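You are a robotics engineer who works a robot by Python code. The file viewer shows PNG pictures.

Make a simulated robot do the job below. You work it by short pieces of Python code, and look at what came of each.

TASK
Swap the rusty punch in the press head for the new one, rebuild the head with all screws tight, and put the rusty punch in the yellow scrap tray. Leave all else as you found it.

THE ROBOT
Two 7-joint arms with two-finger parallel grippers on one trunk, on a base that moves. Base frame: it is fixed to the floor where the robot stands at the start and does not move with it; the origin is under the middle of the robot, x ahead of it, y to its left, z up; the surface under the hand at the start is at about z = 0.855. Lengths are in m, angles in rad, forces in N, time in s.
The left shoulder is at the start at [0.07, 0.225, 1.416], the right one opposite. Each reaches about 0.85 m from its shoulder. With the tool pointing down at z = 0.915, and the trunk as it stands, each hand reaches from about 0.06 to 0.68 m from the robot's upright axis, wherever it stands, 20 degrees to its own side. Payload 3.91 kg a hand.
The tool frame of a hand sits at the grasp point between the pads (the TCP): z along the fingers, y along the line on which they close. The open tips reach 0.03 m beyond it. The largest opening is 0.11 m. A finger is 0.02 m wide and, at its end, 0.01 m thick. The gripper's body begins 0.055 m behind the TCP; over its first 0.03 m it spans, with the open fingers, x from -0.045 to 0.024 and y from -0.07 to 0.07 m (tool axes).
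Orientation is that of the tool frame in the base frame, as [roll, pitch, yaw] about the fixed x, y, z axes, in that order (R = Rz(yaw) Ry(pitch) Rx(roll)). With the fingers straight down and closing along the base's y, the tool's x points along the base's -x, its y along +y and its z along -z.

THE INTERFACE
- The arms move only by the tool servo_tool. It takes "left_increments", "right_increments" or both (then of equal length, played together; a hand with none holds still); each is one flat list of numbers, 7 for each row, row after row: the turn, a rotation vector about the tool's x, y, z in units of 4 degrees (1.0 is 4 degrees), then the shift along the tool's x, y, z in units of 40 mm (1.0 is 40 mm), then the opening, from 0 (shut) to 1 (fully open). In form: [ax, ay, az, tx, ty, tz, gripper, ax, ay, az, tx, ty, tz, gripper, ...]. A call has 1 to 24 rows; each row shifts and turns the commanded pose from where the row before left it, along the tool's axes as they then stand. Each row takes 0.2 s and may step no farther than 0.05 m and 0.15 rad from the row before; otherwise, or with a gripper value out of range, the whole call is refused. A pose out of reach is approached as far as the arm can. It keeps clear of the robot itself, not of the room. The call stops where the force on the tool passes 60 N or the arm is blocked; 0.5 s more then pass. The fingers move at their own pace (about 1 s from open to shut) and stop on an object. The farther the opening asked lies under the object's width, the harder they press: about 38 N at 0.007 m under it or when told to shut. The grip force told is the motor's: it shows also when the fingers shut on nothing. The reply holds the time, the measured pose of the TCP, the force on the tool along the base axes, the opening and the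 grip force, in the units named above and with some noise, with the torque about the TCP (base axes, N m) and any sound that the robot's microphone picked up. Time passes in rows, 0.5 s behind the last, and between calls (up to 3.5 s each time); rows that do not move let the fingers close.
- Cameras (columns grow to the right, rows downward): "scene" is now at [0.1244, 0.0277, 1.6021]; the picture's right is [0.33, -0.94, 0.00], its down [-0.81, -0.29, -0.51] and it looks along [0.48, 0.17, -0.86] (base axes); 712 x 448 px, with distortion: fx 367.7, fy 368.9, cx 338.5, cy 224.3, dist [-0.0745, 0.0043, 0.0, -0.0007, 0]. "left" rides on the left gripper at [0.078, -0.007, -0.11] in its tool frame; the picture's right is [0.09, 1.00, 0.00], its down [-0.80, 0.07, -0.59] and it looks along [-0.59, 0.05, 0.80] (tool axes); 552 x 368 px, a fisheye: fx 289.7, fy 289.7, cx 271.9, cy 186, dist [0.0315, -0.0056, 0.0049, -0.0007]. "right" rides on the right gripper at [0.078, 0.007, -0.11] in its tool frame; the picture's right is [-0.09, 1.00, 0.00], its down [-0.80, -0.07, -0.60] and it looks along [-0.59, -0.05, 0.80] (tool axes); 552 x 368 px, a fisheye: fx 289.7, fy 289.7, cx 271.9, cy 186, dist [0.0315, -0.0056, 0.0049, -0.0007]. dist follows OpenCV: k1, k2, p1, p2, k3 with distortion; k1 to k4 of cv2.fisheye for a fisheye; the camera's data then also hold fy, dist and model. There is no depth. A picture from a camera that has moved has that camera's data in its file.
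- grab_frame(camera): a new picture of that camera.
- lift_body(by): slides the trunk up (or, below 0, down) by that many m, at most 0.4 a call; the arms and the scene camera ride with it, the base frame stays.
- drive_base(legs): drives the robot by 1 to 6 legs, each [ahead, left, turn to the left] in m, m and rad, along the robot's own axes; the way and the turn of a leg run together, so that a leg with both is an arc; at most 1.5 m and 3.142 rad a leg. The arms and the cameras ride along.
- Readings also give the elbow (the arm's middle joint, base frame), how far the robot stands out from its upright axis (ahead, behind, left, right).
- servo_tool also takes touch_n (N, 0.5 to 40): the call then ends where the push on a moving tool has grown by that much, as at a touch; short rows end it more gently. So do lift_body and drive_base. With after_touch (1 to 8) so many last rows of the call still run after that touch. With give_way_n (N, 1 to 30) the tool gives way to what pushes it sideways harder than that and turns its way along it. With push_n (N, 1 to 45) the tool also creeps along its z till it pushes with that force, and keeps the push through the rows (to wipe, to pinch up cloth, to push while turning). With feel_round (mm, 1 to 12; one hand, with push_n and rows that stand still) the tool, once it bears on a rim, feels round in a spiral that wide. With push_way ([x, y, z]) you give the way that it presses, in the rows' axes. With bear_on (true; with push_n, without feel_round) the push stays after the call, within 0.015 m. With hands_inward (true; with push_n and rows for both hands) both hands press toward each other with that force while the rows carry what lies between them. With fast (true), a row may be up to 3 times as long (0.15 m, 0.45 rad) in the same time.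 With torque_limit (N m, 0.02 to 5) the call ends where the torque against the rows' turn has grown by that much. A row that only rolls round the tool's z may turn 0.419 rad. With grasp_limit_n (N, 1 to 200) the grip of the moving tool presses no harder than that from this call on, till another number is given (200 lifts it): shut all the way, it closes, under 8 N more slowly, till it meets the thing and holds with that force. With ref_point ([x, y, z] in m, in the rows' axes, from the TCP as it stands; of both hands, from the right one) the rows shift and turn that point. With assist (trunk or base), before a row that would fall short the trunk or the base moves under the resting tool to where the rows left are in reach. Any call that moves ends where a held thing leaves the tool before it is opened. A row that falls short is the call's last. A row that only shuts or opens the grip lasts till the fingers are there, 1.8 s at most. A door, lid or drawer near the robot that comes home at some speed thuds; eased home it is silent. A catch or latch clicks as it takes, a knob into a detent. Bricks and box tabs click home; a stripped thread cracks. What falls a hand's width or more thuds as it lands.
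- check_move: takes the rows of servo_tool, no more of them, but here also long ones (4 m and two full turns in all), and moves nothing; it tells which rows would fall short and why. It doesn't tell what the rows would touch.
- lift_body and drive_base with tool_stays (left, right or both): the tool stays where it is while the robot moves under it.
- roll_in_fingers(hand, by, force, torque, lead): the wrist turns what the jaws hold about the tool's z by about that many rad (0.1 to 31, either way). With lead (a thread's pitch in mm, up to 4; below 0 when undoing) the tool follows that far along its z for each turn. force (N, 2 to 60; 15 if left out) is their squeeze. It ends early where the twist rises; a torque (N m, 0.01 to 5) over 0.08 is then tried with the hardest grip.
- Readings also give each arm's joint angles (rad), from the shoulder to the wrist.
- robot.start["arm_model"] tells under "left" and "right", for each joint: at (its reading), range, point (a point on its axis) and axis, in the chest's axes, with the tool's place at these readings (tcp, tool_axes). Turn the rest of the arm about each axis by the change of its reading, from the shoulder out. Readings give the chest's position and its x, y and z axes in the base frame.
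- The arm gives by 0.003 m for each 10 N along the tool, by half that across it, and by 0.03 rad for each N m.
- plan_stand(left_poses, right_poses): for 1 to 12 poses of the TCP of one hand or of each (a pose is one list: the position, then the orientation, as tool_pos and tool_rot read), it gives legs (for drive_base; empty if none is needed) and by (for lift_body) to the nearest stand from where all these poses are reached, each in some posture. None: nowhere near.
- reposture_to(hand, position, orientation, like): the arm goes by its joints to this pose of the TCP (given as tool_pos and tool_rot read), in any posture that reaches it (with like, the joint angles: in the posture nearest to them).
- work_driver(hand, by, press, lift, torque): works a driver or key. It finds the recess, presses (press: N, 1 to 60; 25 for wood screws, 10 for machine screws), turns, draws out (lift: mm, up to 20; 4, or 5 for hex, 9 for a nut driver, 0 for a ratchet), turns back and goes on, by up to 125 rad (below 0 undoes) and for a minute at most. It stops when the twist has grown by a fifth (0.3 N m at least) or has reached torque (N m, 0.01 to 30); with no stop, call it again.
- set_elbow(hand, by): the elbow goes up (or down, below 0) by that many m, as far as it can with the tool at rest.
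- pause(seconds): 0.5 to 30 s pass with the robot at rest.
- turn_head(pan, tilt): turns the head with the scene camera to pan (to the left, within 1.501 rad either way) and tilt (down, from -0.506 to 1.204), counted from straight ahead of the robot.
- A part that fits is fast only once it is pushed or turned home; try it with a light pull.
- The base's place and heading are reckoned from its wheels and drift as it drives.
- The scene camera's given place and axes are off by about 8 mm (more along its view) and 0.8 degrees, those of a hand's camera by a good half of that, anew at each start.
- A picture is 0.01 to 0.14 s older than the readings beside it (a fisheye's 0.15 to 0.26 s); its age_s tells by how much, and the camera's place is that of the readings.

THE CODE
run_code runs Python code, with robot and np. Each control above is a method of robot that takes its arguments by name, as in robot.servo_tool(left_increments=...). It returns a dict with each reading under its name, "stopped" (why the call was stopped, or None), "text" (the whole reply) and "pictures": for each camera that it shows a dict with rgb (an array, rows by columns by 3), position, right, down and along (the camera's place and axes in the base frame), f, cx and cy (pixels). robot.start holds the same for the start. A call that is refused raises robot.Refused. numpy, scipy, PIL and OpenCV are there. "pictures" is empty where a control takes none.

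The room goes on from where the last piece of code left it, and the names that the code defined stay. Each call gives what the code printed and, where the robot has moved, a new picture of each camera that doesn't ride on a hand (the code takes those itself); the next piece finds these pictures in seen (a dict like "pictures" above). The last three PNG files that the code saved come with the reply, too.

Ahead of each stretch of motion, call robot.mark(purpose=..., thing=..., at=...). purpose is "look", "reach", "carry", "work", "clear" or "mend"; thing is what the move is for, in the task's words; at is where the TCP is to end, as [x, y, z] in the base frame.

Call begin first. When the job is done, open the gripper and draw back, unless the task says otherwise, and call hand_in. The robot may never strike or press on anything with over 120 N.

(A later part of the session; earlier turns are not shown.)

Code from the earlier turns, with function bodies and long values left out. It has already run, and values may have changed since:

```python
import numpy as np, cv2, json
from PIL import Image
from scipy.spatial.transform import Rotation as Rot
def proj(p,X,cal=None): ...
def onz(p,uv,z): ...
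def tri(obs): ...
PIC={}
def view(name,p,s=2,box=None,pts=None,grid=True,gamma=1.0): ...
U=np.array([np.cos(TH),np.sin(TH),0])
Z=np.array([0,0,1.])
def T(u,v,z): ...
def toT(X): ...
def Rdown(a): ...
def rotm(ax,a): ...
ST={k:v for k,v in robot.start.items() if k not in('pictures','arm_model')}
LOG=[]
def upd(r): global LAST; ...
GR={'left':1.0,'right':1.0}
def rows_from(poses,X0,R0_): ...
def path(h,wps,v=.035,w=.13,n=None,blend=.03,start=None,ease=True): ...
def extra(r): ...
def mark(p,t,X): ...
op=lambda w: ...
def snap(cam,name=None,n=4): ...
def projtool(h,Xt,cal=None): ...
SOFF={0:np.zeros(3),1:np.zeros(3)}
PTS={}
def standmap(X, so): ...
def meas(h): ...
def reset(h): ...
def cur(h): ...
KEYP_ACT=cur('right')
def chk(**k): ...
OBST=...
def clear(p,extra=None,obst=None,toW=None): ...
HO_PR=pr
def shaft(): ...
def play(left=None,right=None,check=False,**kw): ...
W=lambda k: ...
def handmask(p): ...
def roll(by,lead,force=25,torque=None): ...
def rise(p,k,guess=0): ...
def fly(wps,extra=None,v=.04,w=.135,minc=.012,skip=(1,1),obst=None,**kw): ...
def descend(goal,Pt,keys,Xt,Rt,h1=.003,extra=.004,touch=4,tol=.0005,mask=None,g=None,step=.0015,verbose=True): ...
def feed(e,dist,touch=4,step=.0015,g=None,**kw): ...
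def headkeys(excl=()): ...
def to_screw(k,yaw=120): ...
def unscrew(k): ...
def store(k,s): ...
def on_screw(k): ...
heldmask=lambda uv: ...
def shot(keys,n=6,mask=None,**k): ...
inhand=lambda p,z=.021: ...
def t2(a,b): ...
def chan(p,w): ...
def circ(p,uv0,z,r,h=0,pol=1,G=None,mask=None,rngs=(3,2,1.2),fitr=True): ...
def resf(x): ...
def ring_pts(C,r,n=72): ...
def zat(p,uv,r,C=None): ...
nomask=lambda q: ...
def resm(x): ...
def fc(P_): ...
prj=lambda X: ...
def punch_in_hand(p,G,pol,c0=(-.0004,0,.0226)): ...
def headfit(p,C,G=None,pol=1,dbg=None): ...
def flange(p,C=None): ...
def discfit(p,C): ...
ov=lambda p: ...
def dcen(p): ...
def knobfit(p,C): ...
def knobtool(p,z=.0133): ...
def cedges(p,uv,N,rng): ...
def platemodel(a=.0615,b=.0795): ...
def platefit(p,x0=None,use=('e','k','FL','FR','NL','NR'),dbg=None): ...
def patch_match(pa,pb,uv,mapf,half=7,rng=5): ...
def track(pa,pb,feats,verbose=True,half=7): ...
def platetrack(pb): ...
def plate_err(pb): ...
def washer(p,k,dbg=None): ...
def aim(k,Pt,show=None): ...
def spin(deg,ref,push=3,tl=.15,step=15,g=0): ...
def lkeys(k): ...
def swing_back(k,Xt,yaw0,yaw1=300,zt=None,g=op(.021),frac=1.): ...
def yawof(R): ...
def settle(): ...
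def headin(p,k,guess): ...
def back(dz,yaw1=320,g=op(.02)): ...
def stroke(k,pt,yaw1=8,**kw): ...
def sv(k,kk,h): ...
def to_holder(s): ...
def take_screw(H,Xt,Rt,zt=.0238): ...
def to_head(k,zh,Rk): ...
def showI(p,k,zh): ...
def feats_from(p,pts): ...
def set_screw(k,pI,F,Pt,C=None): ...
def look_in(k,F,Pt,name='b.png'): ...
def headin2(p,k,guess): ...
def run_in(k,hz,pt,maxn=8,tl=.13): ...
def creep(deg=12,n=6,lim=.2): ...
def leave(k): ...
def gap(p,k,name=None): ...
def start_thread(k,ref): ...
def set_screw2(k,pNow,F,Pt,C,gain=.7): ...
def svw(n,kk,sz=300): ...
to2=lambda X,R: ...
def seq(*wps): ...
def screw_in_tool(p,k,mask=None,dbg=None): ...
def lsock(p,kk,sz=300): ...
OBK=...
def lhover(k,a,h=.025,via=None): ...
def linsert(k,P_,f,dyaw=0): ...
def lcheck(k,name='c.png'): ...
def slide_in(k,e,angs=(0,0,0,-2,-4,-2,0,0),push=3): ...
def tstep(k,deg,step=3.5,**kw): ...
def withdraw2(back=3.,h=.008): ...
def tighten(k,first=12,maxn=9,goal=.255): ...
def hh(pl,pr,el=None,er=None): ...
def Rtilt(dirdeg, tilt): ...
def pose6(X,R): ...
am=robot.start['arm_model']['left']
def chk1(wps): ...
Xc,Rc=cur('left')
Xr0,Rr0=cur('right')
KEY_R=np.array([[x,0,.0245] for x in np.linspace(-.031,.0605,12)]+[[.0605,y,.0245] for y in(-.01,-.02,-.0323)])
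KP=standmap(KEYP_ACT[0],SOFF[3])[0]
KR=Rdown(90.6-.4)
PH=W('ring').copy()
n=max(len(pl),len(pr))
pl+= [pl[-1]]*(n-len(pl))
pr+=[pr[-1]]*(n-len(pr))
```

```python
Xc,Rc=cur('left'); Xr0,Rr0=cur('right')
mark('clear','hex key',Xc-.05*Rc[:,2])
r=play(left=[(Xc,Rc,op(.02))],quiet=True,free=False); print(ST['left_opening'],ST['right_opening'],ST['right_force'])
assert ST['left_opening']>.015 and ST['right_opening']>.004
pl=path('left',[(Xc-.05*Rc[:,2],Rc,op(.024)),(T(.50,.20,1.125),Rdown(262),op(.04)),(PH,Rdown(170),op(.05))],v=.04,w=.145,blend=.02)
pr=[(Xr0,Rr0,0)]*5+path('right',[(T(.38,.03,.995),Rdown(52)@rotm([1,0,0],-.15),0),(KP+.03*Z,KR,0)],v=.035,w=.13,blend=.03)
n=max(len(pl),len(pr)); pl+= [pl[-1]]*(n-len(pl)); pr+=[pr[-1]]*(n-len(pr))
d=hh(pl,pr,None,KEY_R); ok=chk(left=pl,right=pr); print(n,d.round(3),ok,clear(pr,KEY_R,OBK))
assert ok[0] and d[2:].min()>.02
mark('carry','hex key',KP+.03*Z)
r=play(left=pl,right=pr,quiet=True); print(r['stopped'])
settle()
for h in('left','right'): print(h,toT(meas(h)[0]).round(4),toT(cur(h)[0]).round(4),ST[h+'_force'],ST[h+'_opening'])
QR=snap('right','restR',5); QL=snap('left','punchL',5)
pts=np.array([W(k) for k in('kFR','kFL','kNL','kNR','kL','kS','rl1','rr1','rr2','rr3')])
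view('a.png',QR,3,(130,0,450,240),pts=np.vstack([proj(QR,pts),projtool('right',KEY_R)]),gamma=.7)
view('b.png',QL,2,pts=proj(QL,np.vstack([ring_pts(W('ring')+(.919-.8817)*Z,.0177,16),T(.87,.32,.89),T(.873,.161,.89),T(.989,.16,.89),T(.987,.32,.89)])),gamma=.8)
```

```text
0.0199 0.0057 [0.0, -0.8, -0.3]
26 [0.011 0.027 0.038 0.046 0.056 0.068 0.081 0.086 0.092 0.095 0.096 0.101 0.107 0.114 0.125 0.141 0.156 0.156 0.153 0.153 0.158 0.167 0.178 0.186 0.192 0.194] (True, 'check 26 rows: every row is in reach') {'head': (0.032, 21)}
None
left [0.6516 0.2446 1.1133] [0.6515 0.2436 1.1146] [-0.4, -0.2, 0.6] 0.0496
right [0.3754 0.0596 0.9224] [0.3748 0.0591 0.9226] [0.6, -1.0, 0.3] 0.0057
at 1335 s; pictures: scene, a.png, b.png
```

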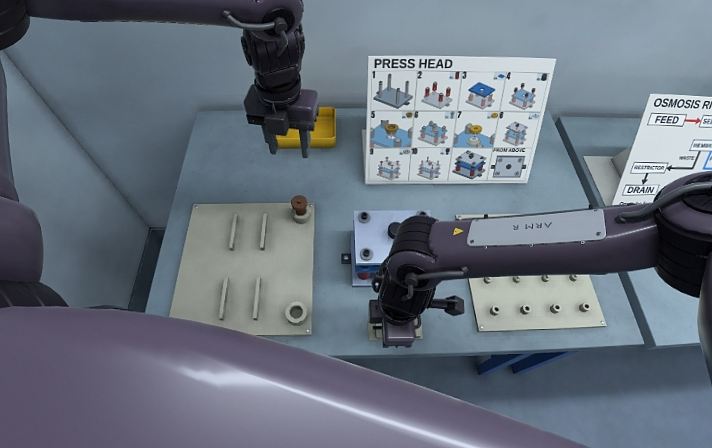

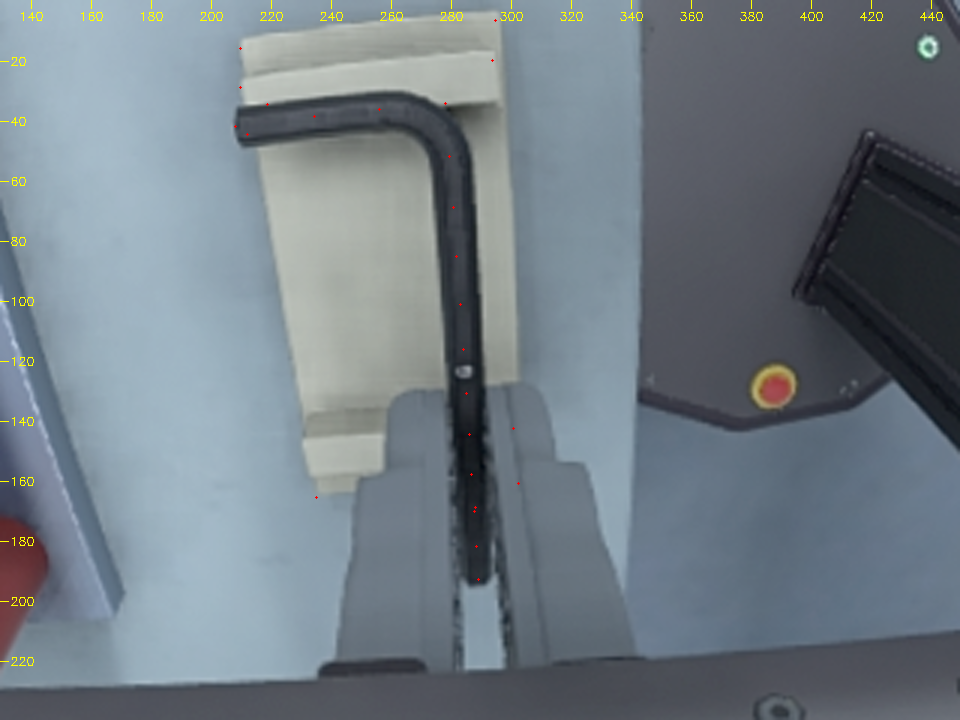

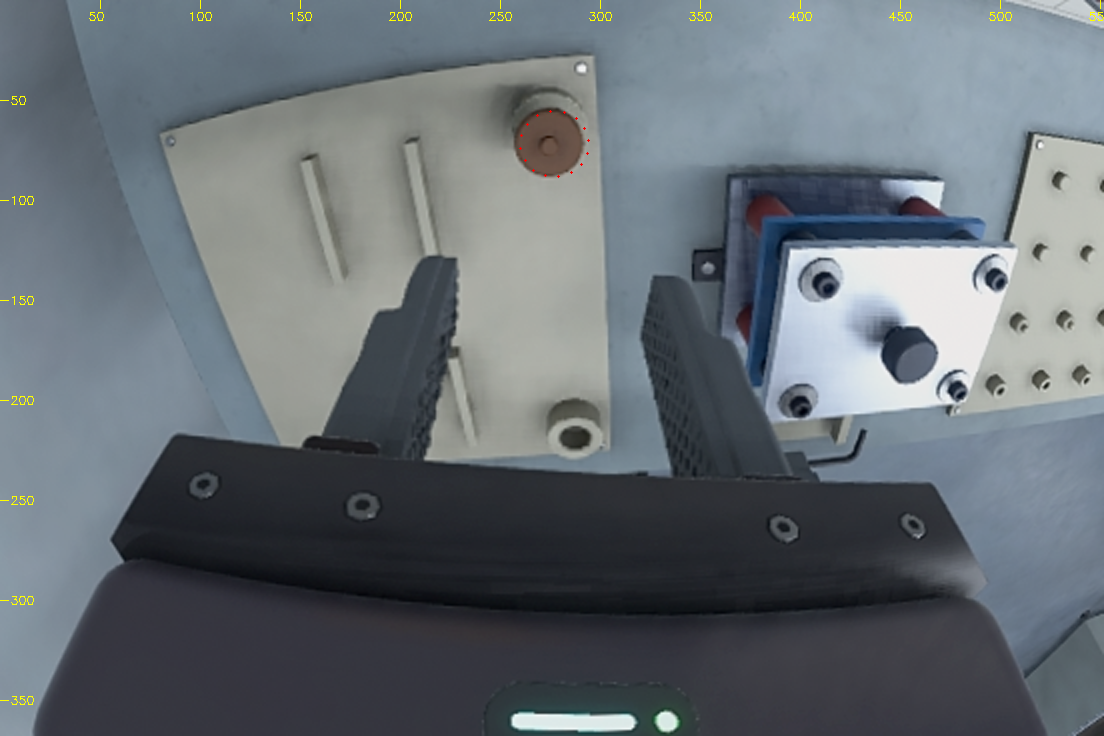

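```python
for k in list(PIC)[:16]:
    p=PIC[k]; st=p.get('ST') or {}
    print(k,p['rgb'].shape,toT(np.array(p['position'])).round(3),st.get('time_s'),st.get('right_opening'))
print({k:toT(W(k)).round(4) for k in('kFR','kFL','kNL','kNR','kL','kS','rl1','rr1','rr2')})
print([toT(onz(QR,uv,.8665)).round(4) for uv in[(210.5,27),(211.5,35),(294.5,17),(295,25),(231,145.5),(233.5,158)]])
```

```text
S0 (448, 712, 3) [ 0.126 -0.017  1.602] 0.0 0.1101
L0 (368, 552, 3) [0.493 0.247 1.179] 0.0 0.1101
R0 (368, 552, 3) [ 0.346 -0.119  1.182] 0.0 0.1101
S1 (448, 712, 3) [0.19  0.157 1.602] 2.3 0.1101
L1 (368, 552, 3) [0.555 0.422 1.181] 2.3 0.1101
R1 (368, 552, 3) [0.409 0.056 1.184] 2.3 0.1101
R2 (368, 552, 3) [ 0.38  -0.012  1.09 ] 4.4 0.1101
S2 (448, 712, 3) [0.183 0.158 1.603] 4.4 0.1101
R3 (368, 552, 3) [ 0.376 -0.033  1.094] 8.2 0.0404
S3 (448, 712, 3) [0.189 0.155 1.602] 8.2 0.0404
R4 (368, 552, 3) [ 0.37  -0.016  0.999] 10.1 0.0285
R5 (368, 552, 3) [ 0.371 -0.017  1.004] 11.3 0.0057
R6 (368, 552, 3) [ 0.319 -0.038  1.144] 17.6 0.0057
L6 (368, 552, 3) [0.367 0.176 1.168] 17.6 0.0057
S6 (448, 712, 3) [0.189 0.152 1.602] 17.6 0.0057
R7 (368, 552, 3) [ 0.319 -0.038  1.144] 20.4 0.0057
{'kFR': array([ 0.4151, -0.0115,  0.8529]), 'kFL': array([0.4147, 0.0976, 0.8524]), 'kNL': array([0.3638, 0.0969, 0.8528]), 'kNR': array([ 0.3644, -0.012 ,  0.8541]), 'kL': array([0.3749, 0.0902, 0.8724]), 'kS': array([ 0.4076, -0.0012,  0.872 ]), 'rl1': array([0.3656, 0.0741, 0.8658]), 'rr1': array([ 0.4126, -0.0049,  0.869 ]), 'rr2': array([0.4133, 0.0046, 0.8668])}
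[array([ 0.4127, -0.0055,  0.8665]), array([ 0.4128, -0.0008,  0.8665]), array([ 0.3657, -0.0065,  0.8665]), array([ 0.3657, -0.0019,  0.8665]), array([0.412 , 0.0725, 0.8665]), array([0.4119, 0.0824, 0.8665])]
at 1335 s; pictures: none, as the robot has not moved
```

```python
Xc,Rc=cur('right'); mark('carry','hex key',KP)
p=path('right',[(KP+.006*Z,KR,0)],v=.012,n=3)
r=play(right=p,quiet=True)
r=feed(np.zeros(2),.009,touch=2,step=.0015)
print(toT(meas('right')[0]).round(4),toT(cur('right')[0]).round(4),ST['right_force'],ST['right_wrist_torque'])
QR=snap('right','restR2',5)
a=view(None,QR,3,(170,0,350,230),gamma=.7); b=view(None,PIC['R5'],3,(170,0,350,230),gamma=.7)
Image.fromarray(np.hstack([a,b])).save('a.png')
```

```text
feed stopped in row 5 ( F [-0.7  0.5  0.7] went 0.0022
[0.3752 0.0578 0.8963] [0.3744 0.0589 0.8963] [-0.8, 0.2, 0.7] [0.0, 0.05, 0.03]
at 1337 s; pictures: scene, a.png
```

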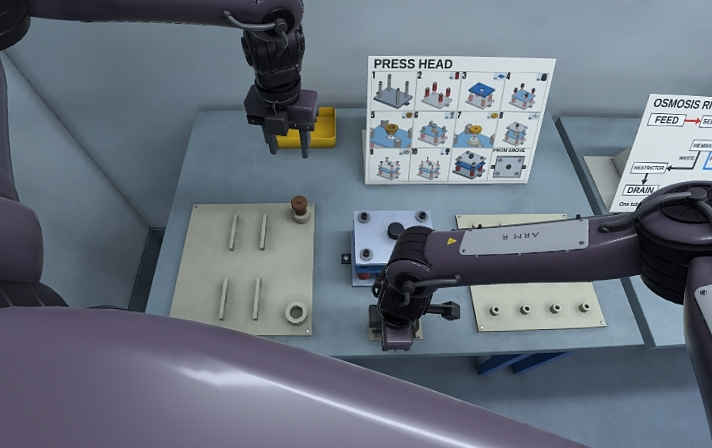

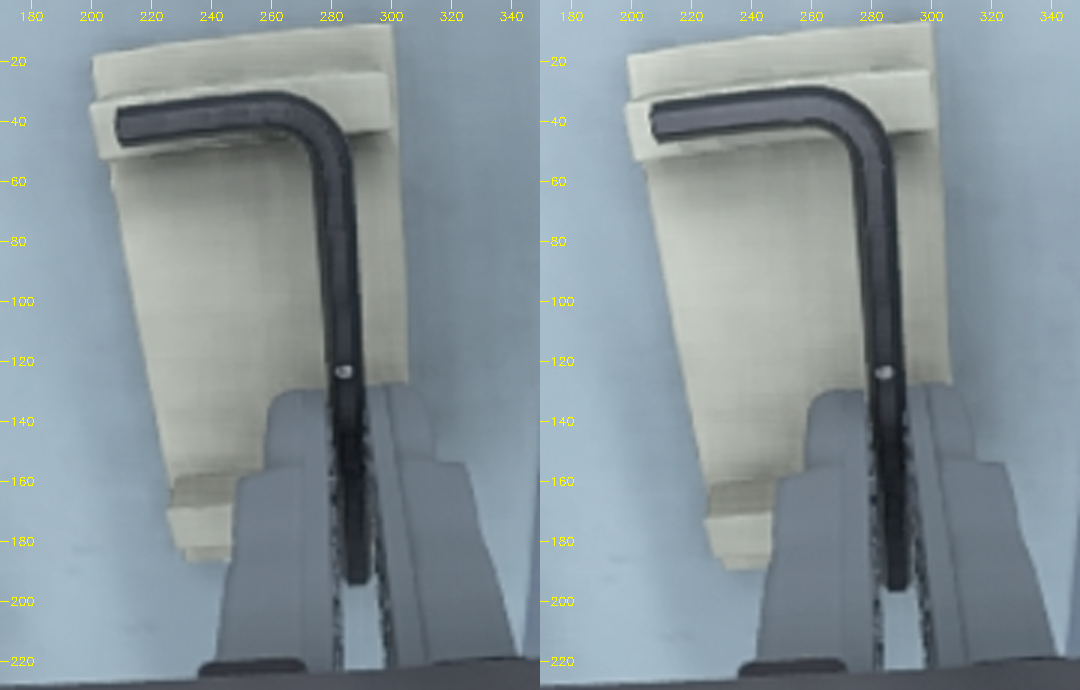

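```python
Xc,Rc=cur('right'); X1=Xc-.002*Z
r=play(right=[(Xc-.001*Z,Rc,0),(X1,Rc,0),(X1,Rc,0)],quiet=True,free=False); print(toT(meas('right')[0]).round(4),ST['right_force'])
PARK=T(.345,-.10,1.17)
mark('clear','hex key',PARK)
r=play(right=[(X1,Rc,op(.02))],quiet=True,free=False); print(ST['right_opening'],ST['right_force'])
assert ST['right_opening']>.015
p=path('right',[(X1+.05*Z,Rc,op(.03)),(PARK,Rdown(40),op(.06))],v=.035,w=.12,blend=.025)
ok=chk(right=p); print(len(p),ok,clear(p,None,OBK)); assert ok[0]
r=play(right=p,quiet=True); print(r['stopped'],ST['right_opening'],ST['right_elbow'],ST['left_elbow'])
S=snap('scene','keyback',6)
a=view(None,S,6,(345,290,445,360),gamma=.8,pts=proj(S,np.array([W('kL'),W('kS')])))
c=proj(PIC['S1'],PTS['kL'])[0]; print(c)
b=view(None,PIC['S1'],6,(c[0]-35,c[1]-40,c[0]+65,c[1]+30),gamma=.8)
Image.fromarray(np.hstack([a,b[:a.shape[0]]])).save('a.png')
```

```text
[0.3742 0.0567 0.8963] [-0.2, -1.5, 4.3]
0.0195 [0.3, -1.2, 0.3]
12 (True, 'check 12 rows: every row is in reach') {'head': (0.032, 0)}
None 0.0599 [0.2752, -0.2407, 1.5154] [0.2935, 0.5978, 1.4861]
[371.4007 330.1467]
at 1342 s; pictures: scene, a.png
```

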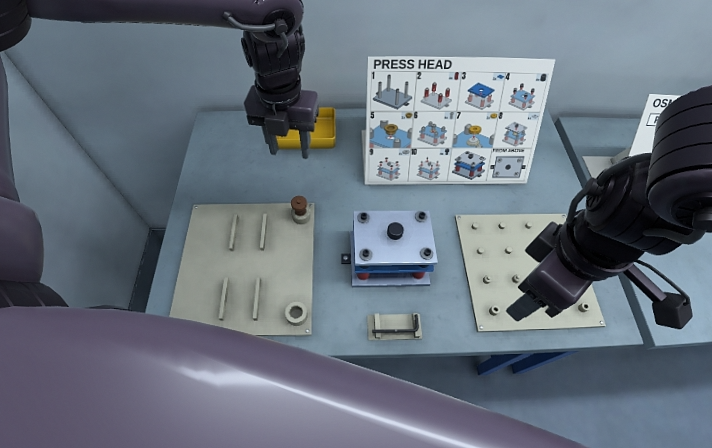

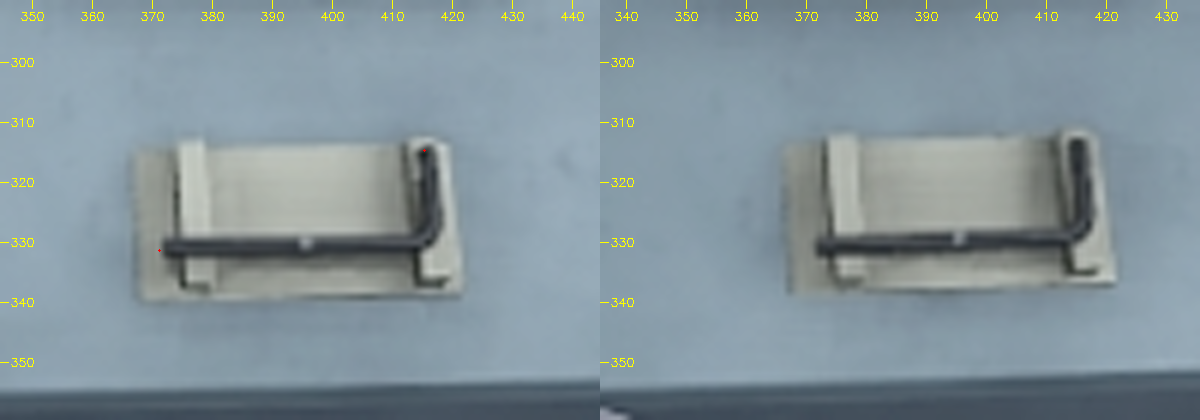

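```python
c0={h:cur(h) for h in('left','right')}
mark('reach','rusty punch',c0['left'][0]-.14*Z)
r=upd(robot.lift_body(by=-.14)); print(r['stopped'],r['chest position'])
for h in('left','right'): reset(h); print(h,toT(meas(h)[0]).round(4),toT(c0[h][0]).round(4),ST[h+'_force'])
QL=snap('left','punchL2',5)
view('b.png',QL,4,(180,10,380,190),pts=proj(QL,ring_pts(W('ring')+(.919-.8817)*Z,.0177,24)),gamma=.8)
```

```text
None [0.0062, 0.1821, 1.2788]
left [0.6508 0.2432 0.9747] [0.6515 0.2436 1.1146] [-0.5, 0.1, -0.9]
right [ 0.3467 -0.1003  1.0325] [ 0.3459 -0.0996  1.1711] [0.2, 0.1, 0.4]
(p, C, r, h, pol=1, mask=None, fitr=True, thr=0.025, prj=None, rngs=(4, 2.5, 1.5), axis=array([0., 0., 1.]), G=None, dbg=None)
at 1344 s; pictures: scene, b.png
```

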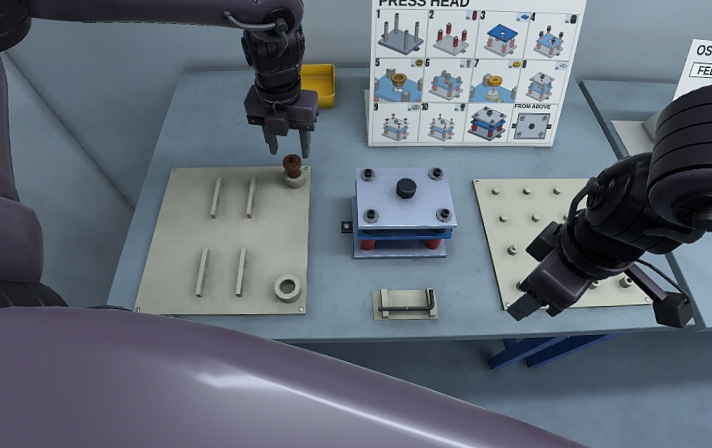

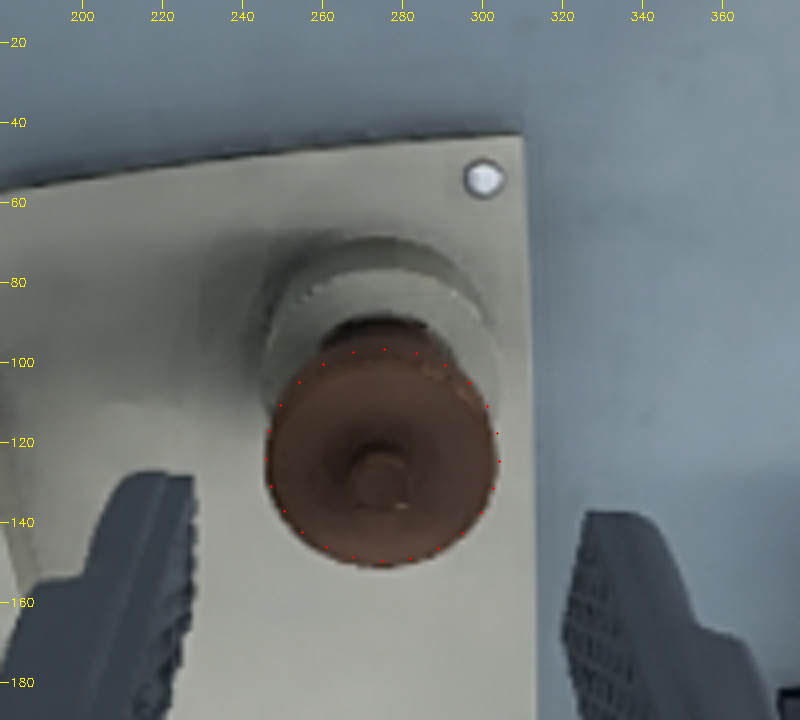

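```python
Xc,Rc=cur('left'); Rg=Rdown(170)
Pc=onz(QL,(274.9,124.6),.919); print(toT(Pc),toT(W('ring')))
Xg=np.r_[Pc[:2],.936]
mark('reach','rusty punch',Xg)
p=path('left',[(Xg,Rg,op(.046))],v=.014)
r=play(left=p,quiet=True,touch_n=8); print(r['stopped'],toT(meas('left')[0]).round(4),ST['left_force'])
assert not r['stopped']
X1,R1=cur('left')
r=play(left=[(X1,R1,0)],quiet=True,free=False,grasp_limit_n=30); print(ST['left_opening'],ST['left_gripper_force'],ST['left_force'])
QL=snap('left','punchL3',4)
view('b.png',QL,4,(180,60,380,240),pts=projtool('left',ring_pts(np.array([0,0,.017]),.0177,24)),gamma=.8)
```

```text
[0.6513 0.2435 0.919 ] [0.6514 0.2432 0.8817]
None [0.651  0.2441 0.9348] [0.1, 0.7, 0.4]
0.035 30.1 [-1.0, 1.2, -0.3]
at 1348 s; pictures: scene, b.png
```

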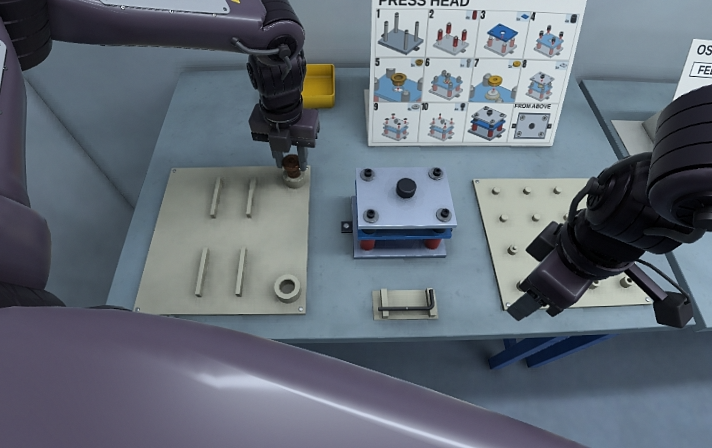

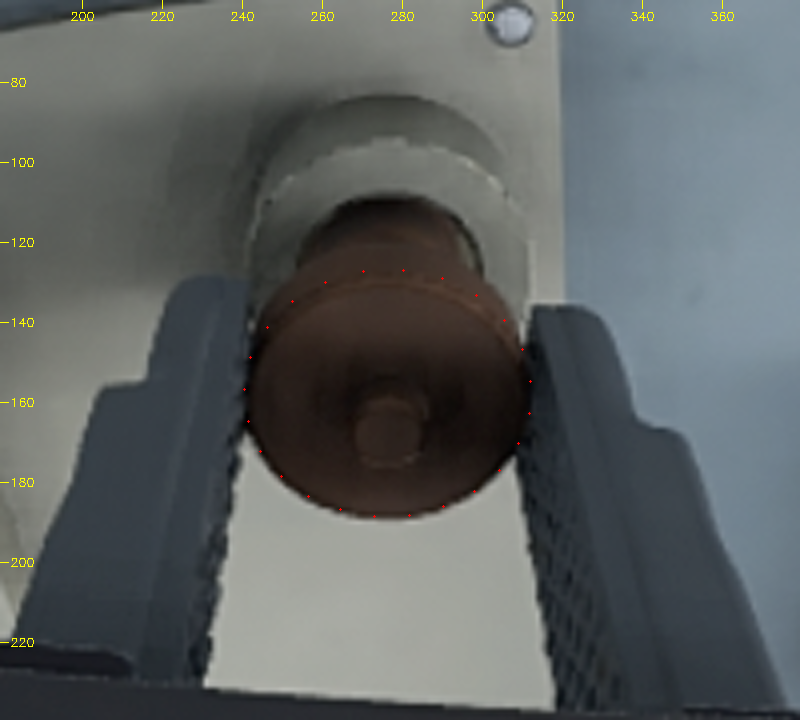

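```python
HC=.021
PUN=np.vstack([ring_pts(np.array([0,0,z]),.0115,12) for z in(.04,.06,.078)]+[ring_pts(np.array([0,0,z]),.0177,12) for z in(.016,.026)])
OBT={'head':OBK['head'],'board':OBK['board'],'ring':OBST['ring'],'near':((.866,.877),(.158,.323),(.85,.892)),'far':((.983,.992),(.158,.323),(.85,.892)),
     'tl':((.866,.992),(.315,.324),(.85,.892)),'tr':((.866,.992),(.157,.166),(.85,.892))}
def hp(u,v,z,tl,d=-8):
    R=Rtilt(d,tl); return T(u,v,z)-HC*R[:,2],R
Xc,Rc=cur('left')
Xa,Ra=hp(.80,.25,.985,28); Xh,Rh=hp(.930,.243,.965,42)
p=path('left',[(Xc+.05*Z,Rc,0),(Xa,Ra,0),(Xh,Rh,0)],v=.025,w=.1,blend=.014)
ok=chk(left=p); print(len(p),ok,clear(p[3:],PUN,OBT)); print([toT(q[0]).round(3).tolist() for q in p[:6]])
Xe,Re=hp(.915,.246,.874,42); Xt,Rt=hp(.938,.243,.906,42)
p2=path('left',[(Xt,Rt,0),(Xe,Re,0)],start=(Xh,Rh),v=.01)
print(chk(left=p+p2),clear([(X,R,op(.046)) for X,R,g in p2],None,OBT))
```

```text
15 (True, 'check 15 rows: every row is in reach') {'board': (0.058, 10), 'ring': (0.028, 0), 'near': (0.031, 7), 'far': (0.032, 11)}
[[0.651, 0.244, 0.942], [0.651, 0.244, 0.96], [0.654, 0.244, 0.982], [0.674, 0.245, 0.988], [0.699, 0.246, 0.992], [0.723, 0.248, 0.995]]
(True, 'check 27 rows: every row is in reach') {'board': (0.058, 0), 'near': (0.018, 11), 'far': (0.034, 6), 'tl': (0.025, 9), 'tr': (0.04, 9)}
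at 1348 s; pictures: scene
```

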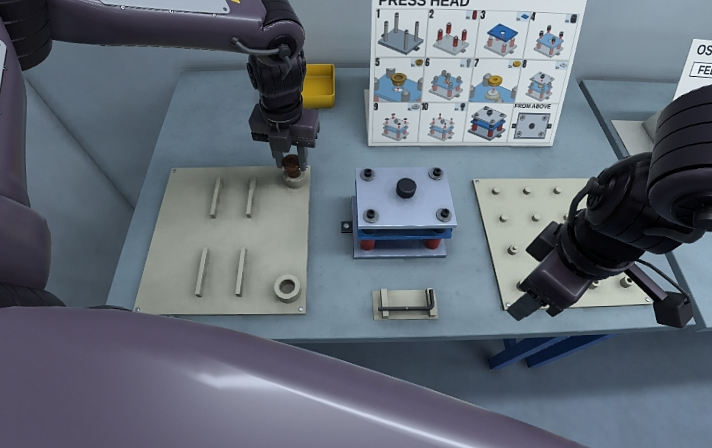

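```python
Xc,Rc=cur('left')
up=[(Xc+z*Z,Rc,0) for z in(.003,.008,.015,.023,.033)]
p=up+path('left',[(Xc+.056*Z,Rc,0),(Xa,Ra,0),(Xh,Rh,0)],v=.025,w=.1,blend=.014,start=(Xc+.033*Z,Rc))
p+=[p[-1]]*2
ok=chk(left=p); c=clear(p[5:],PUN,OBT); print(len(p),ok,c); assert ok[0]
mark('carry','rusty punch',Xh)
r=play(left=p,quiet=True); print(r['stopped'],toT(meas('left')[0]).round(4),toT(Xh).round(4),ST['left_force'],ST['left_opening'],ST['chest position'],ST['left_joint angles'])
QL=snap('left','trayL',5)
rim=np.array([T(.87,.32,.89),T(.873,.161,.89),T(.989,.16,.89),T(.987,.32,.89)])
view('b.png',QL,2,pts=np.vstack([proj(QL,rim),projtool('left',PUN)]),gamma=.8)
```

```text
21 (True, 'check 21 rows: every row is in reach') {'board': (0.058, 12), 'ring': (0.014, 0), 'near': (0.031, 9), 'far': (0.032, 13)}
None [0.9156 0.2456 0.9815] [0.9161 0.245  0.9806] [0.1, 0.4, -2.2] 0.035 [0.0075, 0.1827, 1.2777] [1.613, 0.553, -2.114, 0.864, -0.579, -0.086, -0.911]
at 1353 s; pictures: scene, b.png
```

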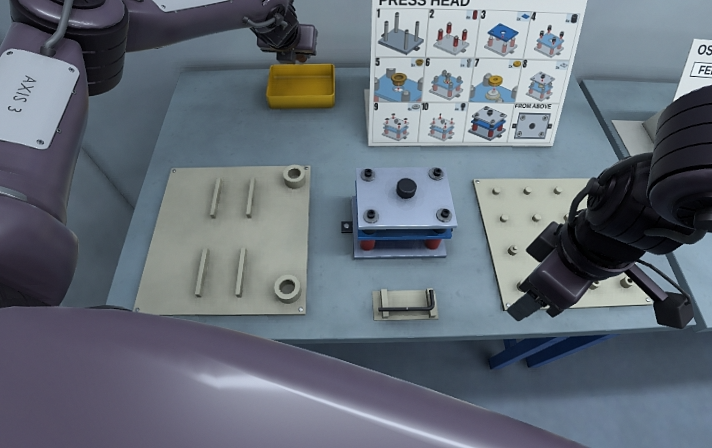

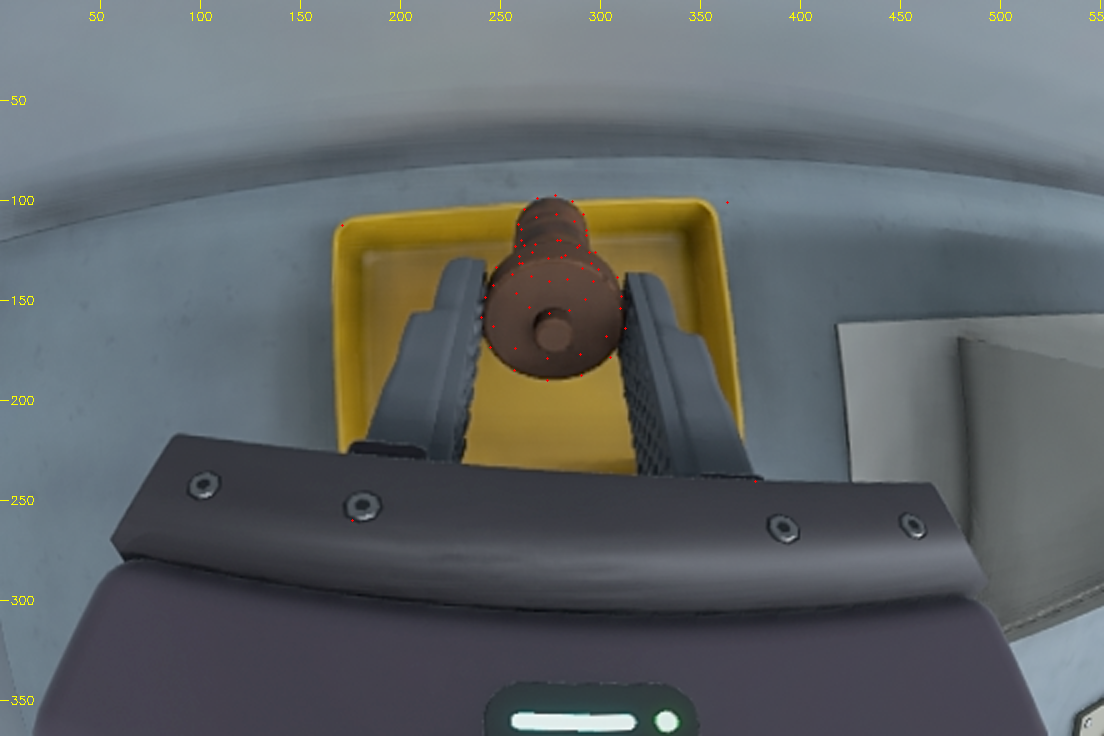

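```python
view('b.png',QL,5,(160,90,385,245),gamma=.9)
S2_=snap('scene','trayS2',6)
for nm,uvS,uvL in(('FL',(278,108.3),(167.5,110.5)),('FR',(335,107),(356.5,100.5))):
    print(nm,toT(tri([(S,uvS),(QL,uvL)])[0]).round(4),tri([(S,uvS),(QL,uvL)])[1])
print('far rim',toT(onz(QL,(300,100),.89)).round(4),'far foot',toT(onz(QL,(310,118.5),.856)).round(4),'near foot',toT(onz(QL,(275,230),.856)).round(4))
```

```text
FL [0.9891 0.3217 0.8883] [array([-0.5, -0.2]), array([1.8, 0.2])]
FR [0.9928 0.1621 0.885 ] [array([-0.6,  0.5]), array([ 2. , -1.5])]
far rim [0.9903 0.2148 0.89  ] far foot [0.9854 0.2007 0.856 ] near foot [0.8866 0.2402 0.856 ]
at 1353 s; pictures: b.png
```

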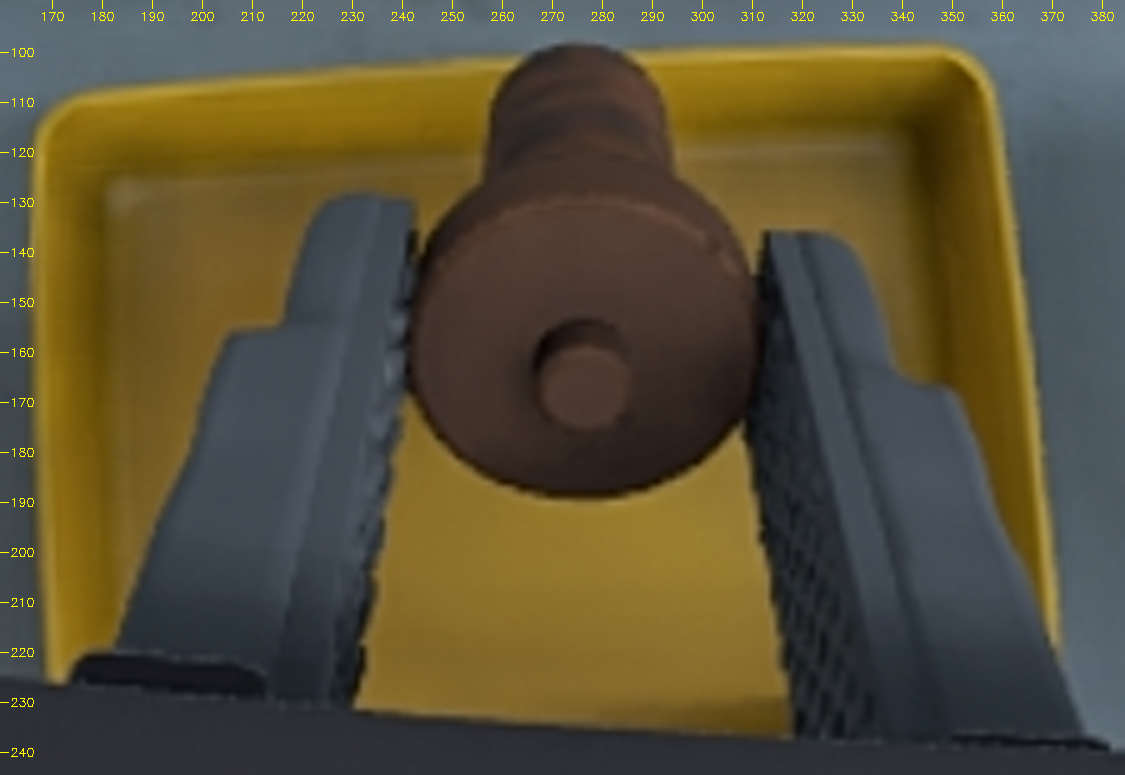

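```python
Xc,Rc=cur('left')
X1,R1=hp(.928,.244,.916,42); X2,_=hp(.928,.244,.899,42)
mark('carry','rusty punch',hp(.912,.246,.875,35)[0])
p=path('left',[(X1,R1,0)],v=.016)
r=play(left=p,quiet=True); print(r['stopped'],toT(meas('left')[0]+HC*meas('left')[1][:,2]).round(4),ST['left_force'])
Xc,Rc=cur('left')
r=play(left=[(Xc-.002*i*Z,Rc,0) for i in range(1,9)],touch_n=2,quiet=True,free=False)
Hm=toT(meas('left')[0]+HC*meas('left')[1][:,2])
print((r['stopped'] or 'no touch')[:40],Hm.round(4),toT(ST['left_force']).round(1),ST['left_wrist_torque'])
QL=snap('left','trayL2',5)
view('b.png',QL,3,(120,30,420,250),pts=projtool('left',PUN),gamma=.8)
```

```text
None [0.9281 0.2455 0.9163] [-0.8, -0.8, -2.4]
stopped in row 8 (left hand): the force  [0.9275 0.2426 0.9012] [-0.5  0.1 -1.1] [-0.03, 0.03, -0.02]
at 1357 s; pictures: scene, b.png
```

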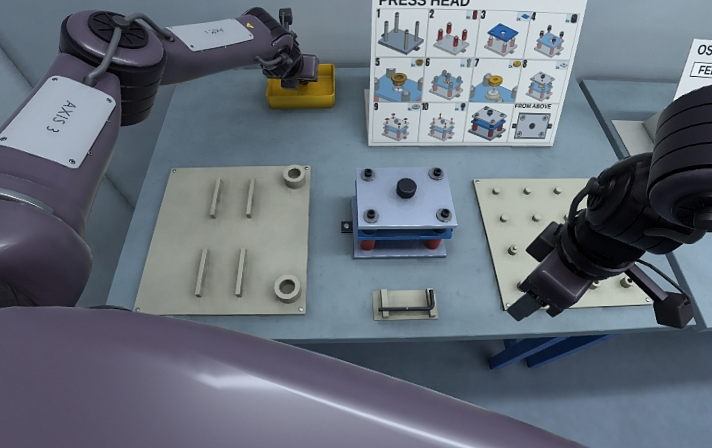

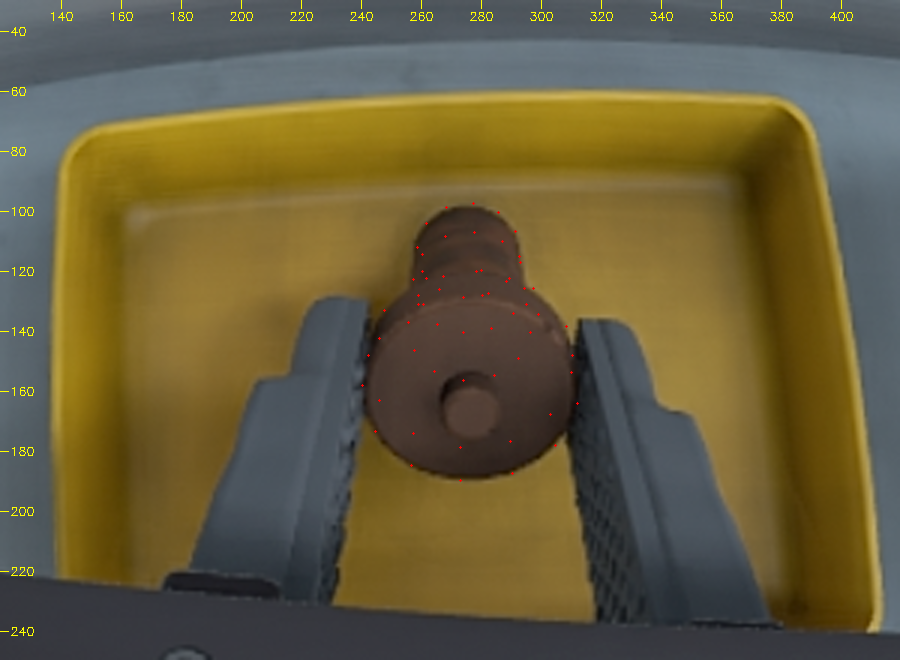

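```python
H0=toT(cur('left')[0]+HC*cur('left')[1][:,2]); print(H0)
p=[]
n=9
for i in range(1,n+1):
    f=i/n; u=H0[0]+(.910-H0[0])*np.sin(f*np.pi/2); z=H0[2]+(.8745-H0[2])*f
    X,R=hp(u,H0[1]+.002*f,z,42-7*f); p.append((X,R,0))
ok=chk(left=p); print(ok,clear([(X,R,op(.035)) for X,R,g in p],None,OBT)); assert ok[0]
r=play(left=p,quiet=True,free=False,grasp_limit_n=14,touch_n=9)
Hm=toT(meas('left')[0]+HC*meas('left')[1][:,2])
print((r['stopped'] or 'no stop')[:60],Hm.round(4),toT(ST['left_force']).round(1),ST['left_opening'],ST['left_gripper_force'],extra(r))
QL=snap('left','trayL3',5)
view('b.png',QL,3,(120,10,420,250),gamma=.8)
```

```text
[0.928  0.2444 0.9012]
(True, 'check 9 rows: every row is in reach') {'near': (0.014, 8), 'far': (0.041, 0), 'tl': (0.032, 8), 'tr': (0.046, 8)}
no stop [0.9108 0.2439 0.8787] [-0.2 -0.9 -0.9] 0.0354 16.2 {"left joints allow a turn about the tool's z of": [2.443, -6.283]}
at 1359 s; pictures: scene, b.png
```

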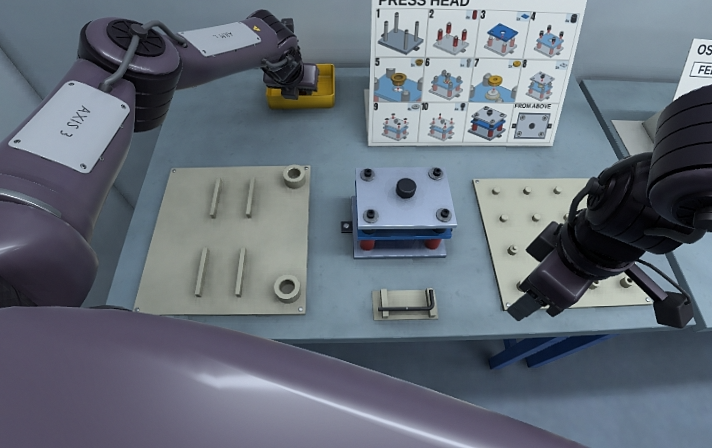

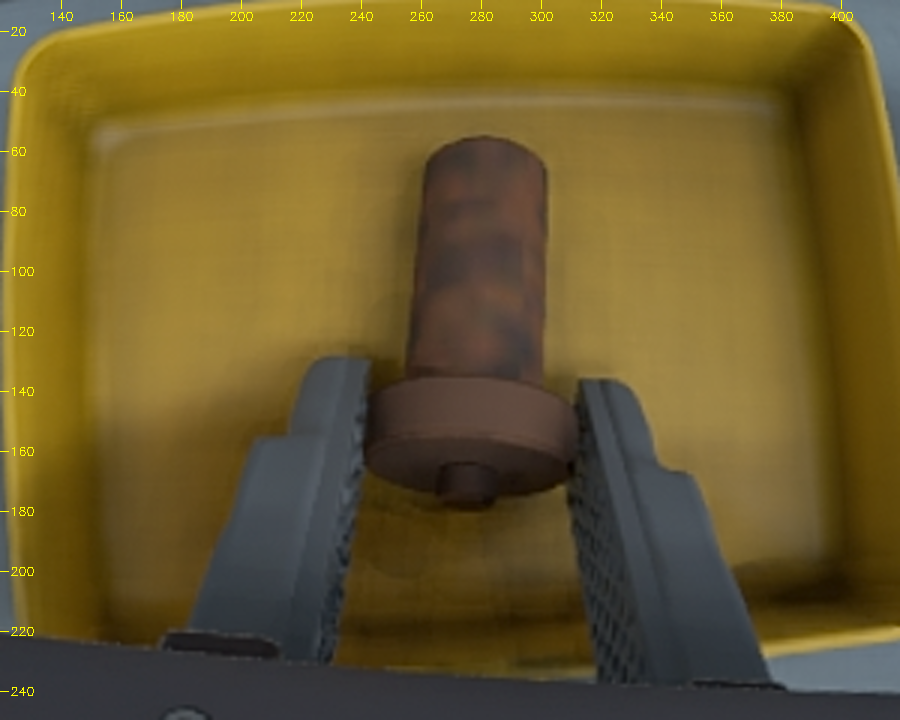

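```python
Xc,Rc=cur('left')
r=play(left=[(Xc-.0015*i*Z,Rc,0) for i in range(1,7)],touch_n=2.5,quiet=True,free=False)
Hm=toT(meas('left')[0]+HC*meas('left')[1][:,2])
print((r['stopped'] or 'no touch')[:40],Hm.round(4),toT(cur('left')[0]+HC*cur('left')[1][:,2]).round(4),toT(ST['left_force']).round(1),ST['left_wrist_torque'])
QL=snap('left','trayL4',5)
view('b.png',QL,3,(120,10,420,250),gamma=.8)
```

```text
stopped in row 6 (left hand): the force  [0.9109 0.2449 0.8714] [0.91   0.2464 0.8713] [-0.3 -0.1 -1. ] [0.0, -0.02, 0.02]
at 1360 s; pictures: scene, b.png
```

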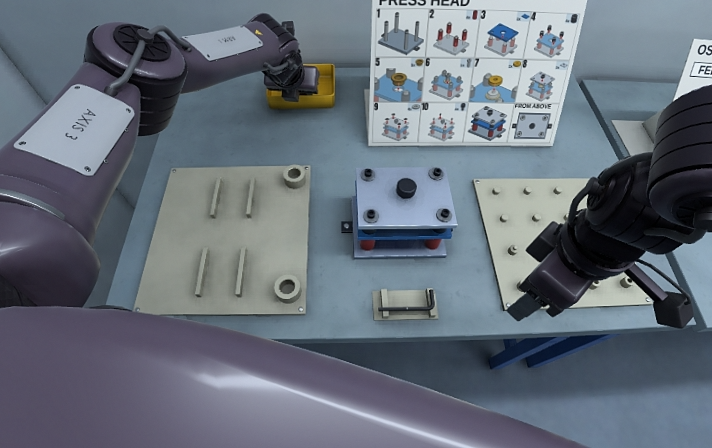

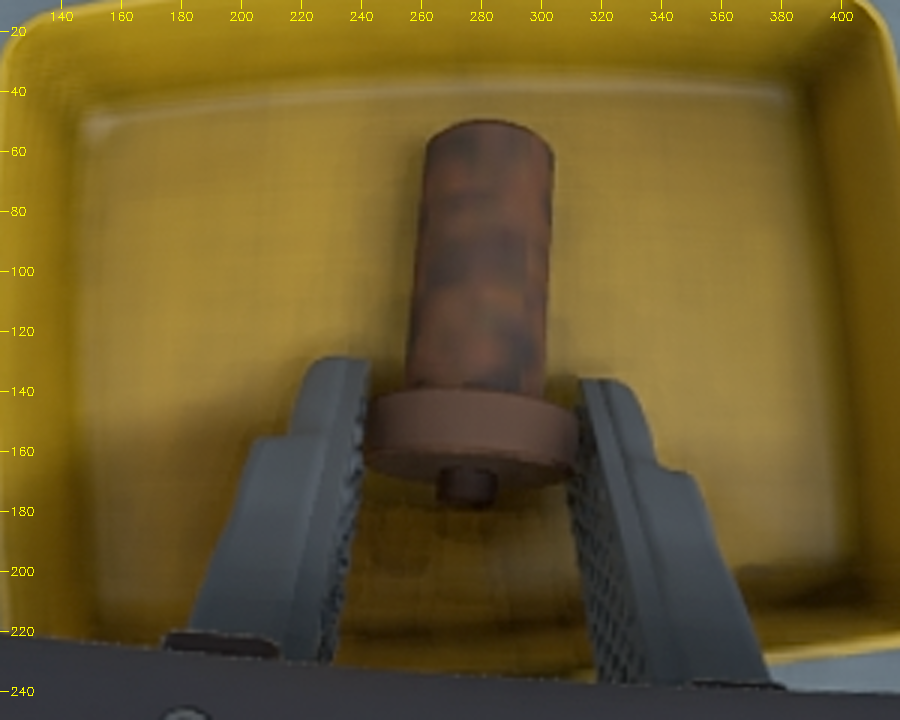

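```python
Xc,Rc=cur('left'); END=T(.60,.40,1.08)
mark('clear','rusty punch',END)
r=play(left=[(Xc,Rc,op(.048))],quiet=True,free=False,grasp_limit_n=200); print(ST['left_opening'],ST['left_force'],r['stopped'])
assert ST['left_opening']>.044
QL=snap('left','trayL5',3); view('b.png',QL,2,(120,10,420,250),gamma=.8)
Xu=Xc+.075*Z-.015*U
p=path('left',[(Xu,Rc,op(.05)),(END,Rtilt(0,25),op(.08))],v=.03,w=.1,blend=.03)
ok=chk(left=p); c=clear(p,None,OBT); print(len(p),ok,c); assert ok[0] and min(v[0] for v in c.values())>.008
r=play(left=p,quiet=True); print(r['stopped'],toT(meas('left')[0]).round(3),ST['left_opening'],ST['right_opening'],ST['stops so far'])
settle()
SF=snap('scene','final',8); QL=snap('left','finalL',4); QR=snap('right','finalR',4)
view('a.png',SF,8,(250,50,350,120),gamma=.8)
view('c.png',SF,6,(330,150,480,275),gamma=.8)
```

```text
0.0482 [-0.4, -0.4, 0.4] None
16 (True, 'check 16 rows: every row is in reach') {'near': (0.011, 0), 'far': (0.056, 0), 'tl': (0.026, 0), 'tr': (0.039, 0)}
None [0.598 0.402 1.08 ] 0.0801 0.0599 1, the hardest at 64 N
at 1367 s; pictures: scene, b.png, a.png, c.png
```

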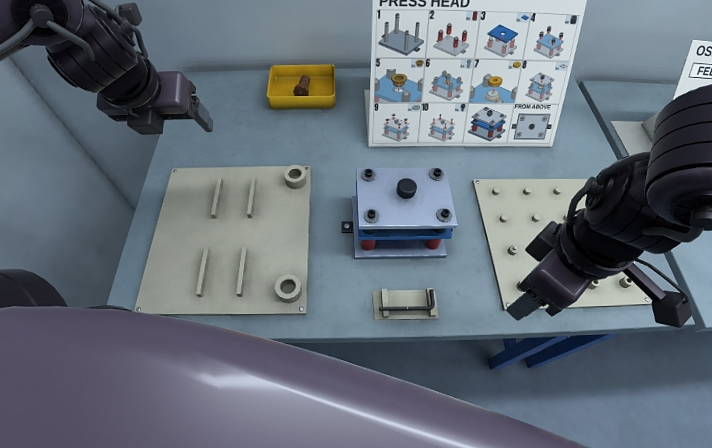

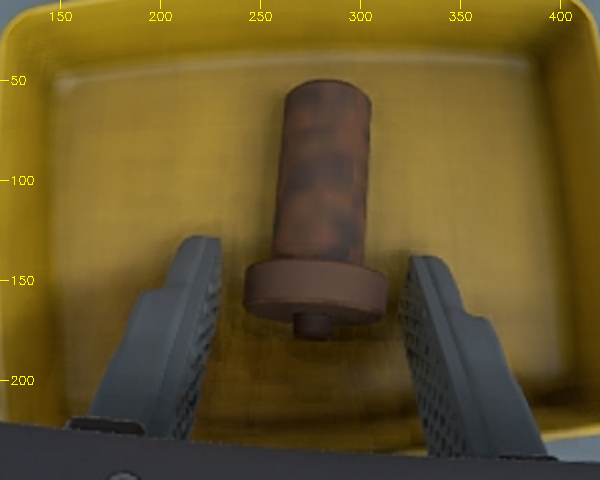

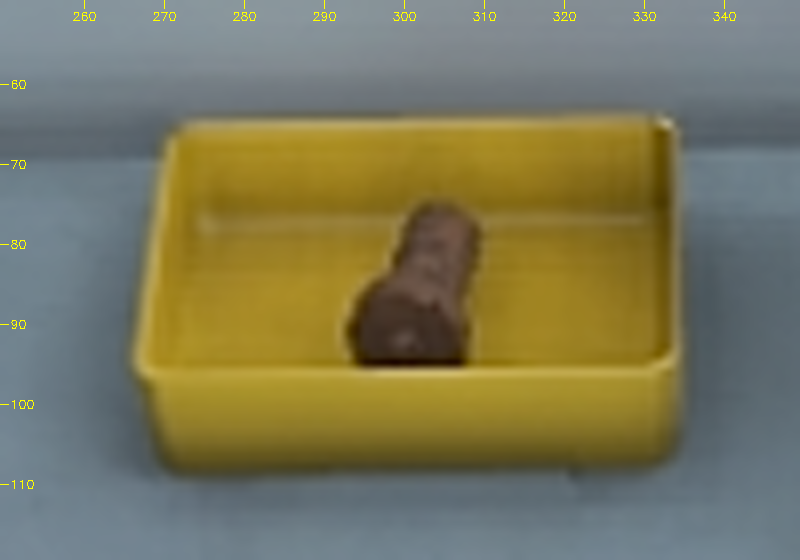

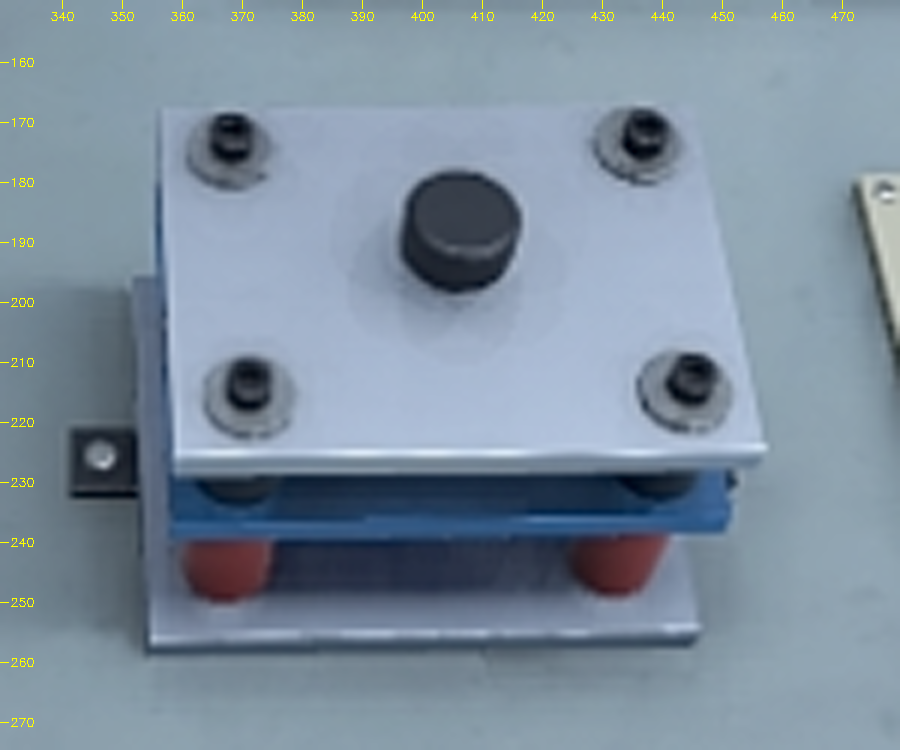

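```python
view('a.png',PIC['S1'],1.6,grid=False); view('b.png',QR,2,grid=False,gamma=.85)
print('tray foot now',[toT(onz(SF,p,.853)).round(3) for p in[(270,108.7),(334,107.8)]],'before',[toT(onz(S,p,.853)).round(3) for p in[(277.5,148.3),(334,147.3)]])
print([l for r_ in LOG for l in r_['text'].split('\n') if any(w in l.lower() for w in('sound','heard','thud','crack','left the tool'))])
print(ST['left_opening'],ST['right_opening'],ST['left_force'],ST['right_force'])
```

```text
tray foot now [array([0.871, 0.316, 0.853]), array([0.872, 0.163, 0.853])] before [array([0.872, 0.317, 0.853]), array([0.873, 0.164, 0.853])]
[]
0.0801 0.0599 [-0.3, 0.3, 1.3] [-0.4, 0.4, -0.2]
at 1367 s; pictures: a.png, b.png
```

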